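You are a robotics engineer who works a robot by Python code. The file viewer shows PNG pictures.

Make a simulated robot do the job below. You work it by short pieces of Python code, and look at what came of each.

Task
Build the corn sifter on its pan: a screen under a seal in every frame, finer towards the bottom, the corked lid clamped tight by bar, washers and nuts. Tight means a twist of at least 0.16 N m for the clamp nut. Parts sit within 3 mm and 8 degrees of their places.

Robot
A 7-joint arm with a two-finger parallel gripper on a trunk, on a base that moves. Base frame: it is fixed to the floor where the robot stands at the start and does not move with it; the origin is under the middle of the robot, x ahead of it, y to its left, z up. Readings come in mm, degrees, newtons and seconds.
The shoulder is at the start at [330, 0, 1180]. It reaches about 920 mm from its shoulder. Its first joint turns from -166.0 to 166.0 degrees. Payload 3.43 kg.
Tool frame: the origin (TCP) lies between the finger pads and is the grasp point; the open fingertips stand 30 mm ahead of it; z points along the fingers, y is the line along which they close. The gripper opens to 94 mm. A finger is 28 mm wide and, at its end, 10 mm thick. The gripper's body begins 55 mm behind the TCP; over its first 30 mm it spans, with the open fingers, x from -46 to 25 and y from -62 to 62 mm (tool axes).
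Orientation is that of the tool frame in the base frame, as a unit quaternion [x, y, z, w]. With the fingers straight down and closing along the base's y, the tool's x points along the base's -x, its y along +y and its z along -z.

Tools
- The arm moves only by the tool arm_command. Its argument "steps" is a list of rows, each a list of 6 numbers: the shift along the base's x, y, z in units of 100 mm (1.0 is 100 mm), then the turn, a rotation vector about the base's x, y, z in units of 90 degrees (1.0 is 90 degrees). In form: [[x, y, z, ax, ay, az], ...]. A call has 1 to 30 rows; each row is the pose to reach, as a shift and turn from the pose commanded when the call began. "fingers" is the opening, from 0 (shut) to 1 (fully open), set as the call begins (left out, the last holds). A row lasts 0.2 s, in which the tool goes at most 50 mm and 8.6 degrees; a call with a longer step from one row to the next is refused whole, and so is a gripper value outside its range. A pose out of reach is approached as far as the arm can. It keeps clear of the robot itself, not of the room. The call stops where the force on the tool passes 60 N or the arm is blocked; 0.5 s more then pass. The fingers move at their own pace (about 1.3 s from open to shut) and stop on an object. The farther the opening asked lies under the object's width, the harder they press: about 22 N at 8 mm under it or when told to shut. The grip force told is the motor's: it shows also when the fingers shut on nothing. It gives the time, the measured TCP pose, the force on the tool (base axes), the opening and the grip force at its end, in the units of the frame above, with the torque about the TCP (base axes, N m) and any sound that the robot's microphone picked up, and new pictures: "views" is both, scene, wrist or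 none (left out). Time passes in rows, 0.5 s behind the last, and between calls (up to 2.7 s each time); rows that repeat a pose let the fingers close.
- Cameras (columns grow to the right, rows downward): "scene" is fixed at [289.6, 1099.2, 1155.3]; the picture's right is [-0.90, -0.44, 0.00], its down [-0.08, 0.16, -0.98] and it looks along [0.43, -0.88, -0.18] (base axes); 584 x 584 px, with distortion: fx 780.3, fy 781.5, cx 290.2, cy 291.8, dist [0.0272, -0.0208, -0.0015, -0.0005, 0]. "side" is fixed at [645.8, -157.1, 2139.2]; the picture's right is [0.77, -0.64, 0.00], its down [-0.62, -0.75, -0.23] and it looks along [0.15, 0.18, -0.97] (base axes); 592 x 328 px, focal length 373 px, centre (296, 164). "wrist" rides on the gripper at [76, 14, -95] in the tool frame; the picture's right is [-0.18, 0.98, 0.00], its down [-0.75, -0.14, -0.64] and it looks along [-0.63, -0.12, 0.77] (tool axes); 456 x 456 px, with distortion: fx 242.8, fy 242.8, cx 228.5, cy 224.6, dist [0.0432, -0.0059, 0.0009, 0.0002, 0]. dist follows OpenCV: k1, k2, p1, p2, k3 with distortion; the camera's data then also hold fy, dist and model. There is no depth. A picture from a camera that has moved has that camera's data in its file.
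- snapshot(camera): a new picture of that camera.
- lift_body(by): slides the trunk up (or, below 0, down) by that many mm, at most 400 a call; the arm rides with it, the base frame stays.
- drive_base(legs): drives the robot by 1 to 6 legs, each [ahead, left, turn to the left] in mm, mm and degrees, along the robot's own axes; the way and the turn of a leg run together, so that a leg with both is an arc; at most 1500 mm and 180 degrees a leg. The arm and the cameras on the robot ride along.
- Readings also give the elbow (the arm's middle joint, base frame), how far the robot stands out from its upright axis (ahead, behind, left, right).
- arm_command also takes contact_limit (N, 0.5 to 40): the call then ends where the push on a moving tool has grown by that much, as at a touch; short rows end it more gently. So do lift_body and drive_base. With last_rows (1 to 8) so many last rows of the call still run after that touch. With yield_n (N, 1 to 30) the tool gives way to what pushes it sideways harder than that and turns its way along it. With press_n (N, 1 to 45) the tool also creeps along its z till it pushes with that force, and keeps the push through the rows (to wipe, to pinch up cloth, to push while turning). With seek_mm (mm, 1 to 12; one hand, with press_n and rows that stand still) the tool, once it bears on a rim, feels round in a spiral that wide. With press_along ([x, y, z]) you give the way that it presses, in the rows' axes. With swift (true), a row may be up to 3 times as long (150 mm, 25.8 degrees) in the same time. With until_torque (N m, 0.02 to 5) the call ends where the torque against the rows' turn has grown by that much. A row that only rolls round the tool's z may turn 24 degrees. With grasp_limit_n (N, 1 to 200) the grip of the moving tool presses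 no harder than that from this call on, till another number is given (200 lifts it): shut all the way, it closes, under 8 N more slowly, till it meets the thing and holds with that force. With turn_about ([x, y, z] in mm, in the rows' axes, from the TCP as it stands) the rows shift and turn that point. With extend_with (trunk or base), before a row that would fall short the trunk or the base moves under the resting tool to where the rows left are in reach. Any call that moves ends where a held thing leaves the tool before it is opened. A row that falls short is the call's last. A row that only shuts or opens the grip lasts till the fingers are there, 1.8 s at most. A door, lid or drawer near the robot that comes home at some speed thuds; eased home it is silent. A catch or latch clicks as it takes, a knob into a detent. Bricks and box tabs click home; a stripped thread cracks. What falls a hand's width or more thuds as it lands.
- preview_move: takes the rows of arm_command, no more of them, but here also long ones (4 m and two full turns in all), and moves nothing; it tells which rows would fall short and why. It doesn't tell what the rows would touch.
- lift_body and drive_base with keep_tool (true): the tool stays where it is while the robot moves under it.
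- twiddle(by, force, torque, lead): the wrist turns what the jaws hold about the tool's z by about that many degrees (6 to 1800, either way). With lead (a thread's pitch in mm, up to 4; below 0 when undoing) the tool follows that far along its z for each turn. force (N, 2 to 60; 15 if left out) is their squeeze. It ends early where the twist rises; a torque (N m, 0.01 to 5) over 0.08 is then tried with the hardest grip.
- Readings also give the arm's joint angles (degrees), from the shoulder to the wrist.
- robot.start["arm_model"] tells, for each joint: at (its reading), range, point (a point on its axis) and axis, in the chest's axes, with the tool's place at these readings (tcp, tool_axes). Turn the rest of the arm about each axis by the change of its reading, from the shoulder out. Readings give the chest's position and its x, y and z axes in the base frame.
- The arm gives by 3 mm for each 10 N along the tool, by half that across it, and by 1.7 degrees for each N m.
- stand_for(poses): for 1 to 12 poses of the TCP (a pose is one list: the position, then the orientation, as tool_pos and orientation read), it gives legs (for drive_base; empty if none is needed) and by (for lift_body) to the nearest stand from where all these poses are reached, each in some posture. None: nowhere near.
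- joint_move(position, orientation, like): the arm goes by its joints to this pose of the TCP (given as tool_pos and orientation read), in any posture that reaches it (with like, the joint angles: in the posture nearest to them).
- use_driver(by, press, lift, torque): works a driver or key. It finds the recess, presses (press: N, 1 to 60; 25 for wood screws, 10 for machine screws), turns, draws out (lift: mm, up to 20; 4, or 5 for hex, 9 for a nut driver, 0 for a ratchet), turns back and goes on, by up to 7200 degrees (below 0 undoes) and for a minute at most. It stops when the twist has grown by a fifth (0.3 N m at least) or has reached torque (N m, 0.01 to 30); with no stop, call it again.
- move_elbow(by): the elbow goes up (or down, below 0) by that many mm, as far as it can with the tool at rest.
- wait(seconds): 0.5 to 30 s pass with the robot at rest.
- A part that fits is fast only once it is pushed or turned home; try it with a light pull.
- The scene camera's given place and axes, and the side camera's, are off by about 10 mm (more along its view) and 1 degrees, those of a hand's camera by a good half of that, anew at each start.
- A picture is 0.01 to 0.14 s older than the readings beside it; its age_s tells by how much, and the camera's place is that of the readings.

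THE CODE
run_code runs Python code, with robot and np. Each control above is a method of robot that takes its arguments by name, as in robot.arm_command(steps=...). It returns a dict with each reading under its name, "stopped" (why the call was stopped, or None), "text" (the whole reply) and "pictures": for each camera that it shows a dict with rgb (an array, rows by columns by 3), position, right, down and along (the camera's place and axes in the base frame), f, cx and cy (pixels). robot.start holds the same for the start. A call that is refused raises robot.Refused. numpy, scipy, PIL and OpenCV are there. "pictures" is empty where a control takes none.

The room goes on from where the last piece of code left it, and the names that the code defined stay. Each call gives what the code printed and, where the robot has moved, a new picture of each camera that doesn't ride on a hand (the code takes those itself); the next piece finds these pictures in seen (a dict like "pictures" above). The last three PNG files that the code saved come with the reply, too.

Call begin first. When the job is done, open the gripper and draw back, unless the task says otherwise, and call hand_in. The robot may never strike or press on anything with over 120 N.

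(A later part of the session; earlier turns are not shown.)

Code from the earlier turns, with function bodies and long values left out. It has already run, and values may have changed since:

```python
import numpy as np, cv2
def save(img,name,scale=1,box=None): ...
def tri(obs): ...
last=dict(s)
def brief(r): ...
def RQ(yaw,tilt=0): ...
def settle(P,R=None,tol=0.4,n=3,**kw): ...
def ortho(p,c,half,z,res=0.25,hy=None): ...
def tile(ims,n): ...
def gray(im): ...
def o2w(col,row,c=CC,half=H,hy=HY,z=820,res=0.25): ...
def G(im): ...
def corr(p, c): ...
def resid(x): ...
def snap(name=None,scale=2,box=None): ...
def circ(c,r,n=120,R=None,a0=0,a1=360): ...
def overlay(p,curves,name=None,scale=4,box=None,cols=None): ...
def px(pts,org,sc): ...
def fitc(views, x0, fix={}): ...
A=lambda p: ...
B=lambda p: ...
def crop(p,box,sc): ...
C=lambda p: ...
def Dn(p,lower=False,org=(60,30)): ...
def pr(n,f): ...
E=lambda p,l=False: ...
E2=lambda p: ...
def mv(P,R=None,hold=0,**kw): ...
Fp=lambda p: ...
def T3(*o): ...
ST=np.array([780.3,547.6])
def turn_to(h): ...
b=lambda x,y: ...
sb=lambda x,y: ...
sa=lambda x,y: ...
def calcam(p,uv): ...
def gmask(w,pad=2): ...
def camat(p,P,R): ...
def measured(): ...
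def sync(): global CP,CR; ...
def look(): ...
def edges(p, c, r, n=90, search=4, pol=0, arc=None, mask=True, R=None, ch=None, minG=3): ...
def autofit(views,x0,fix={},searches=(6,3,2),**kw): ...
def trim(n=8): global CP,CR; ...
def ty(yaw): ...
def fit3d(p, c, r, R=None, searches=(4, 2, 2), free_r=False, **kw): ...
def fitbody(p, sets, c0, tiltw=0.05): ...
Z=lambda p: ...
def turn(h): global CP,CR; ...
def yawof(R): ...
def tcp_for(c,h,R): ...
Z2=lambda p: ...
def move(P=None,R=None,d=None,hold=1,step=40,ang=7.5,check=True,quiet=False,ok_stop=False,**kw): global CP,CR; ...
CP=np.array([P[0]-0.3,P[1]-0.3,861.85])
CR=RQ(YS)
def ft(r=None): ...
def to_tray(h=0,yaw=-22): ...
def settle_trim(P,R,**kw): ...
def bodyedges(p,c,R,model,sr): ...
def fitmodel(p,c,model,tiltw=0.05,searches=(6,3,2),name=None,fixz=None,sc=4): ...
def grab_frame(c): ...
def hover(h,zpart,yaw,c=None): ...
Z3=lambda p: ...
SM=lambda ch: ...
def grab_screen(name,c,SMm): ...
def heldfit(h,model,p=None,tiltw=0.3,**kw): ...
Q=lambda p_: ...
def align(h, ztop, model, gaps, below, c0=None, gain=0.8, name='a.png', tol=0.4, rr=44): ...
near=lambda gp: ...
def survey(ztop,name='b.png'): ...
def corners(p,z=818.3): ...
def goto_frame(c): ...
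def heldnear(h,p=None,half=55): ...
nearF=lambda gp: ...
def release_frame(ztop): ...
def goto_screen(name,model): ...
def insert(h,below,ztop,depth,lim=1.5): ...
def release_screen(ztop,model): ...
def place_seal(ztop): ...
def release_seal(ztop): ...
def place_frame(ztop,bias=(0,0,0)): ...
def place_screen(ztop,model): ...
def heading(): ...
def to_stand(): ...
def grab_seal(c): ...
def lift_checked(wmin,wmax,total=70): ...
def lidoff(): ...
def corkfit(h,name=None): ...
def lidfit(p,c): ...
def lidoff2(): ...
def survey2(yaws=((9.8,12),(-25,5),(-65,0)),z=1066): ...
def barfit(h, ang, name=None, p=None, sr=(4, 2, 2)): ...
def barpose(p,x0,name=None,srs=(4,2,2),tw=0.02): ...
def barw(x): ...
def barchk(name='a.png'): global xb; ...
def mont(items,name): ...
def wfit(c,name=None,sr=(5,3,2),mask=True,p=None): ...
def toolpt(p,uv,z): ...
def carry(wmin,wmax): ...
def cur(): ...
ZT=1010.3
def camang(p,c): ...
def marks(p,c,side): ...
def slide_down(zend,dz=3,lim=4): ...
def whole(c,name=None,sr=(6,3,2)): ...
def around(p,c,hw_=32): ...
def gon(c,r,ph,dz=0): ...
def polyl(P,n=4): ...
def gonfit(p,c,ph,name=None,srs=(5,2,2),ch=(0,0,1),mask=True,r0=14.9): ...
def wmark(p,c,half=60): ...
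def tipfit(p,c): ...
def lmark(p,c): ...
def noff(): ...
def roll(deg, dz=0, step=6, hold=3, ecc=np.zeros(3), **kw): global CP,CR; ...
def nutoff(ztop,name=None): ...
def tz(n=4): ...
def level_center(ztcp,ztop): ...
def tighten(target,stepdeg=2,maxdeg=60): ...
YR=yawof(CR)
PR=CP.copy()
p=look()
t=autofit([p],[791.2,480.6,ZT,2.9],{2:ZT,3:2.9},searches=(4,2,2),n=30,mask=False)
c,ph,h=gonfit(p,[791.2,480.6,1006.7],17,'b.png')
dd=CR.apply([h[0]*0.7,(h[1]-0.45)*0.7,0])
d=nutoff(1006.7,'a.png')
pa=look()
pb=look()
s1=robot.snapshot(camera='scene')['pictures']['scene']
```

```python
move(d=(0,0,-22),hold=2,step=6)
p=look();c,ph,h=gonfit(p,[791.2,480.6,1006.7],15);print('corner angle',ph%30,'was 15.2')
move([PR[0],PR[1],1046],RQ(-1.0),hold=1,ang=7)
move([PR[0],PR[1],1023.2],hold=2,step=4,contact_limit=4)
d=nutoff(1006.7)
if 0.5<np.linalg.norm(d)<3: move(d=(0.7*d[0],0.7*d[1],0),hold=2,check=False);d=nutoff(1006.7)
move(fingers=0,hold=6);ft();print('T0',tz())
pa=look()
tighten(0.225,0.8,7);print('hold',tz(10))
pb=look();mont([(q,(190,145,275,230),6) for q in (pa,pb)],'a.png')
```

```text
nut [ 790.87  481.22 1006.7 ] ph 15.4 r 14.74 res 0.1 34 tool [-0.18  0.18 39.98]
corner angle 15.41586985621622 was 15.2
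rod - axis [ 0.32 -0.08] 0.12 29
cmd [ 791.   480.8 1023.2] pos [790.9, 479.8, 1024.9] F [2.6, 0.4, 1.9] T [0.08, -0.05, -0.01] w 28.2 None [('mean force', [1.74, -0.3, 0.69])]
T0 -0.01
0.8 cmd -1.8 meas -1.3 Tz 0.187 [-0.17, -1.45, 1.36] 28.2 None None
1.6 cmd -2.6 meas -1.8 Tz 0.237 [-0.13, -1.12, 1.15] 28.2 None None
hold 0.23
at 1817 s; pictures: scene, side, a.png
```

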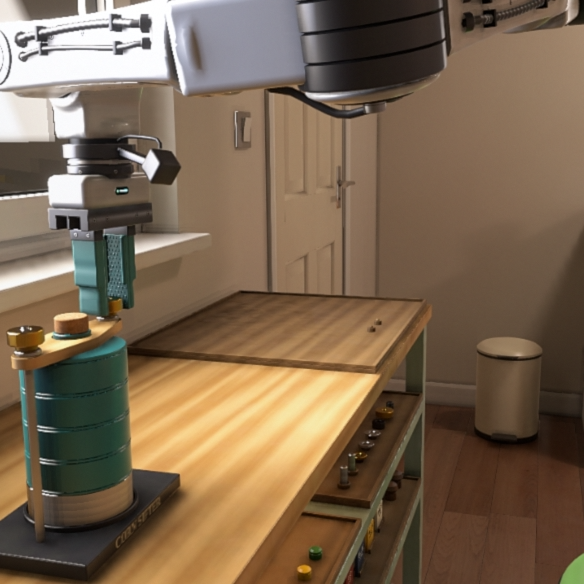

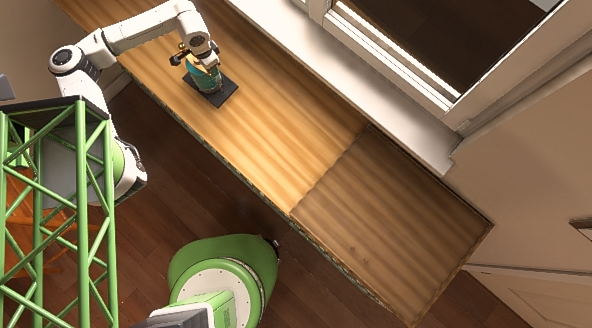

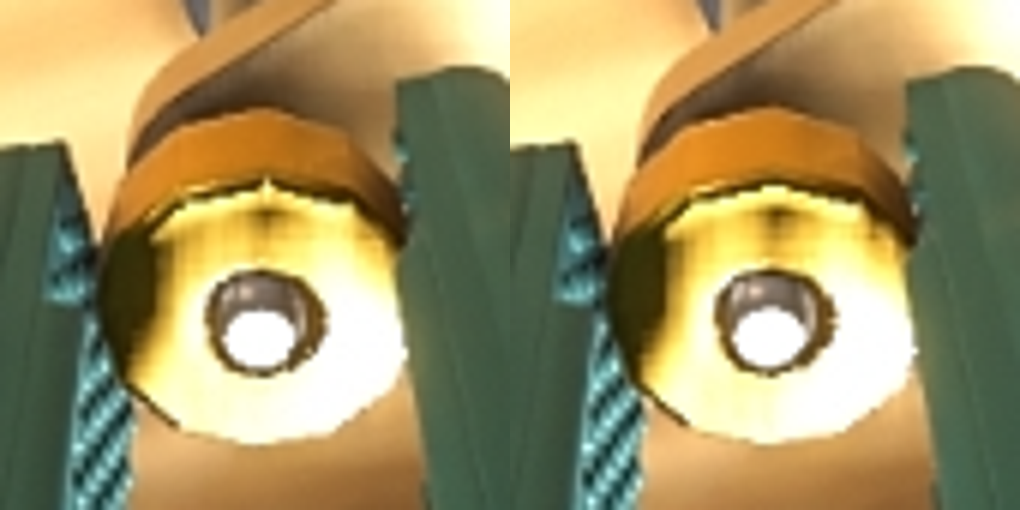

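```python
move(fingers=46/94,hold=4);ft();print('zero',tz(5))
move(d=(0,0,48),step=10,hold=1,contact_limit=4)
move([ST[0]+12,ST[1],1072],RQ(9.8),fingers=1,hold=3)
p=look()
tips=[autofit([p],[*t,ZT,3.0],{2:ZT,3:3.0},searches=(4,2,2),n=30,mask=False) for t in ([768.5,614.8],[791.6,480.8])]
l=lmark(p,ST);m=(tips[0][0][:2]+tips[1][0][:2])/2;print(tips,l,'lid - rod middle',(l[0]-m).round(2))
save(p['rgb'],'a.png',3,(80,0,400,240))
move([ST[0]-130,ST[1]-22,1060],RQ(9.8),hold=3)
p2=look();save(p2['rgb'],'b.png',4,(120,90,340,290))
s1=robot.snapshot(camera='scene')['pictures']['scene'];save(s1['rgb'],'c.png',3,(0,270,200,584))
```

```text
cmd [ 791.   480.8 1023.2] pos [791.5, 481.6, 1022.7] F [0.2, 0.1, 0.5] T [0.03, 0.01, 0.0] w 46.1 None [('mean force', [-0.01, -0.26, 0.36])]
zero -0.006
[(array([ 768.43441881,  614.40230753, 1010.3       ,    3.        ]), np.float64(0.24383008432469921), 28), (array([ 790.15777635,  481.52705068, 1010.3       ,    3.        ]), np.float64(0.4454253188535793), 28)] (array([779.16380935, 547.63032905]), np.float64(0.39838487211905116), 60) lid - rod middle [-0.13 -0.33]
at 1825 s; pictures: scene, side, a.png, b.png, c.png
```

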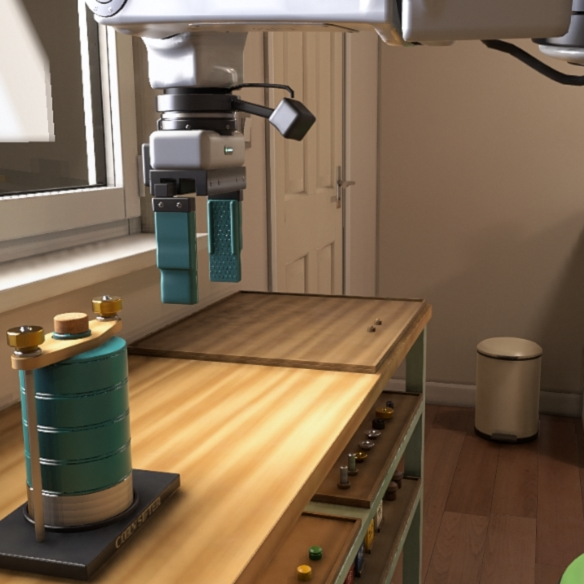

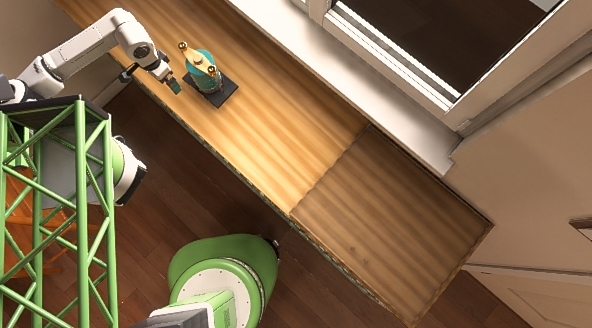

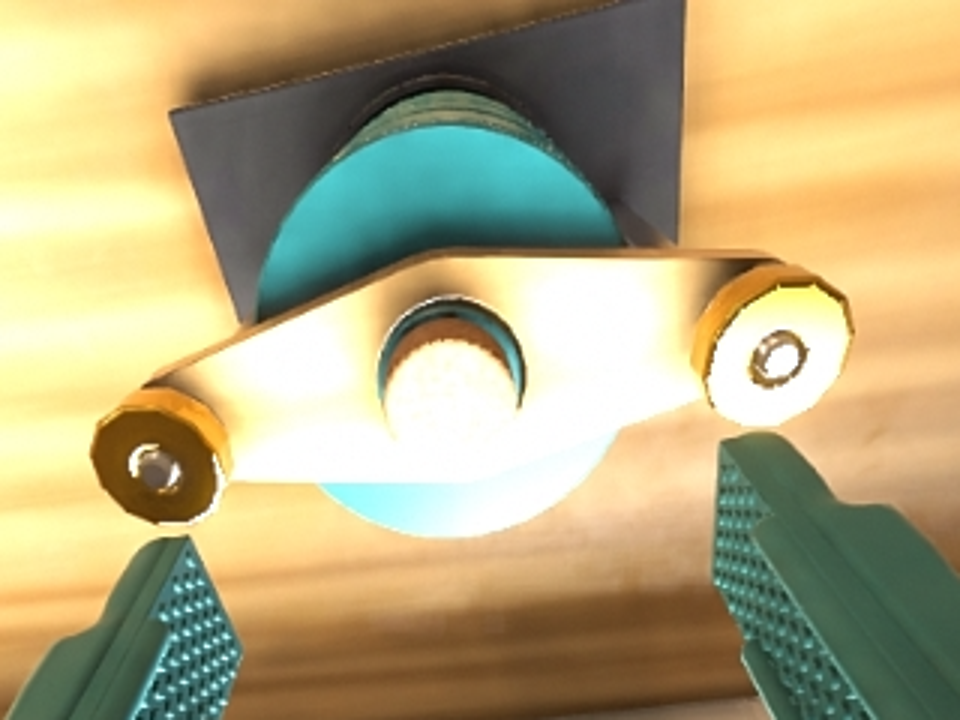

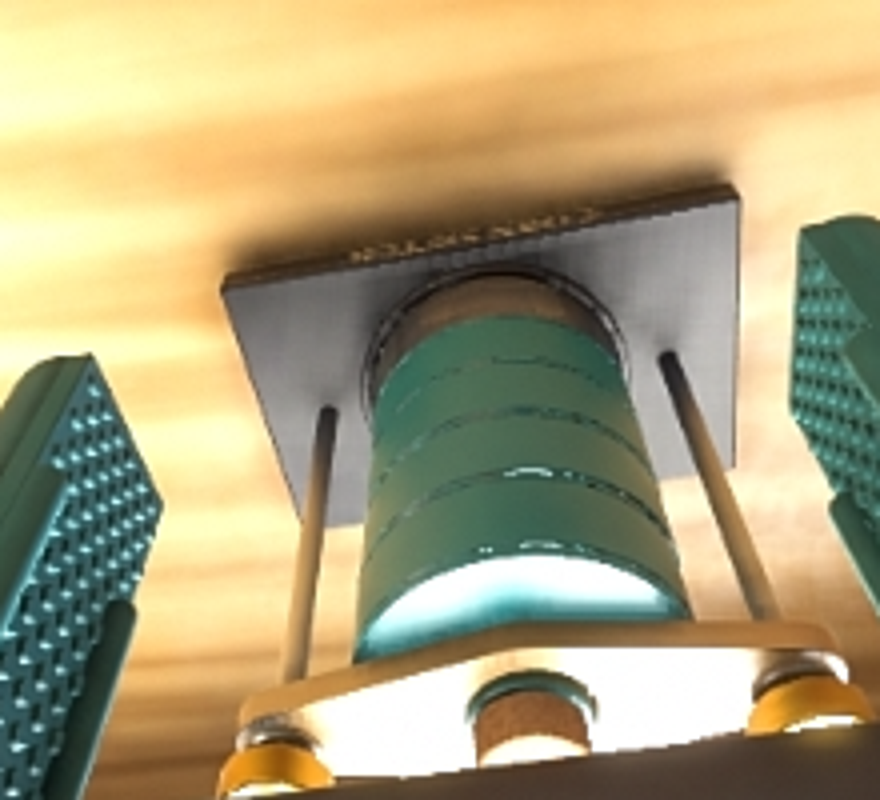

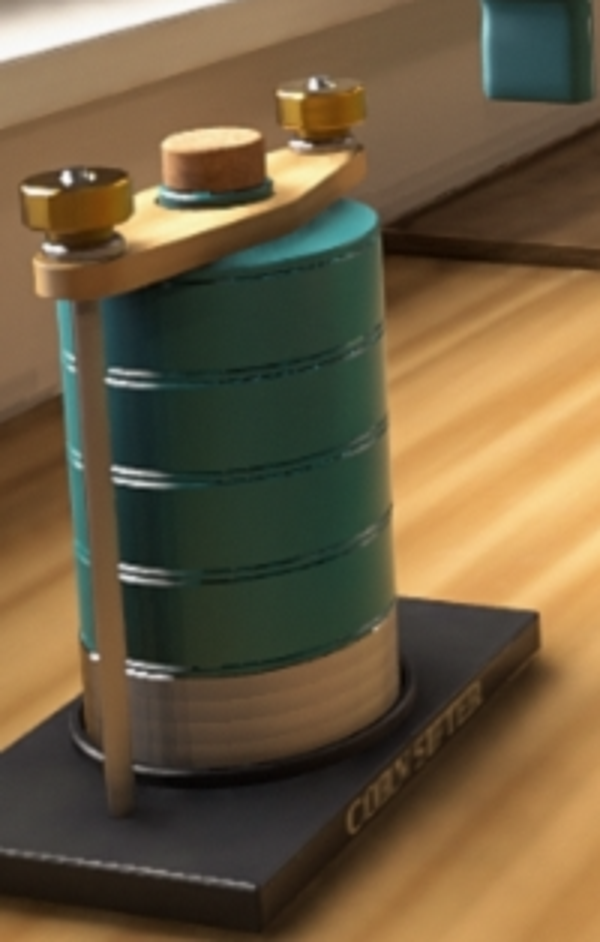

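```python
move([CP[0]-10,CP[1],1150],fingers=1,hold=2);ft();brief(last)
```

```text
cmd [ 640.3  525.6 1150. ] pos [639.1, 523.8, 1152.6] F [0.1, 0.4, 0.0] T [0.04, 0.02, -0.02] w 94.1 None [('mean force', [-0.53, -0.4, 0.78])]
pos [639.1, 523.8, 1152.6] q [-0.088, 0.996, -0.001, 0.0] F [0.1, 0.4, 0.0] T [0.04, 0.02, -0.02] w 94.1 0.1 stop None J [-52.1, 82.3, 79.3, 118.9, -88.5, -103.0, -17.5] elb [325.8, 595.0, 1283.9] {}
at 1826 s; pictures: scene, side
```

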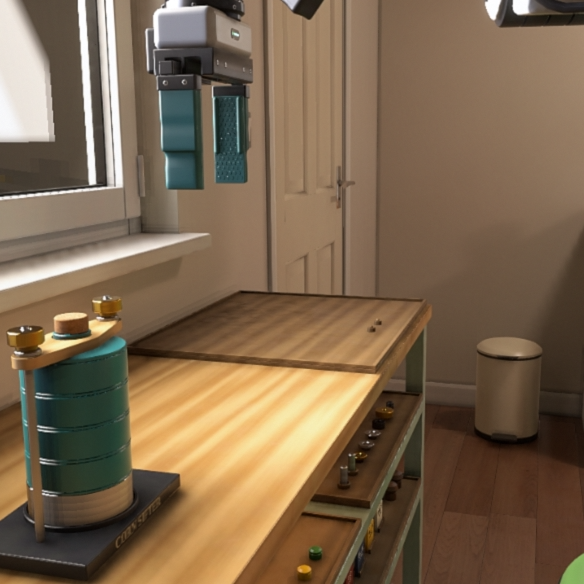

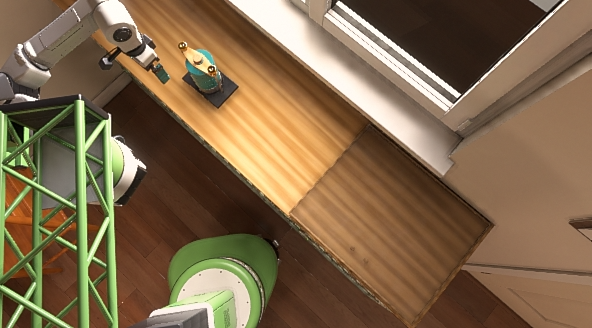

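Request:
hand_in()

```text
Handed in.
```

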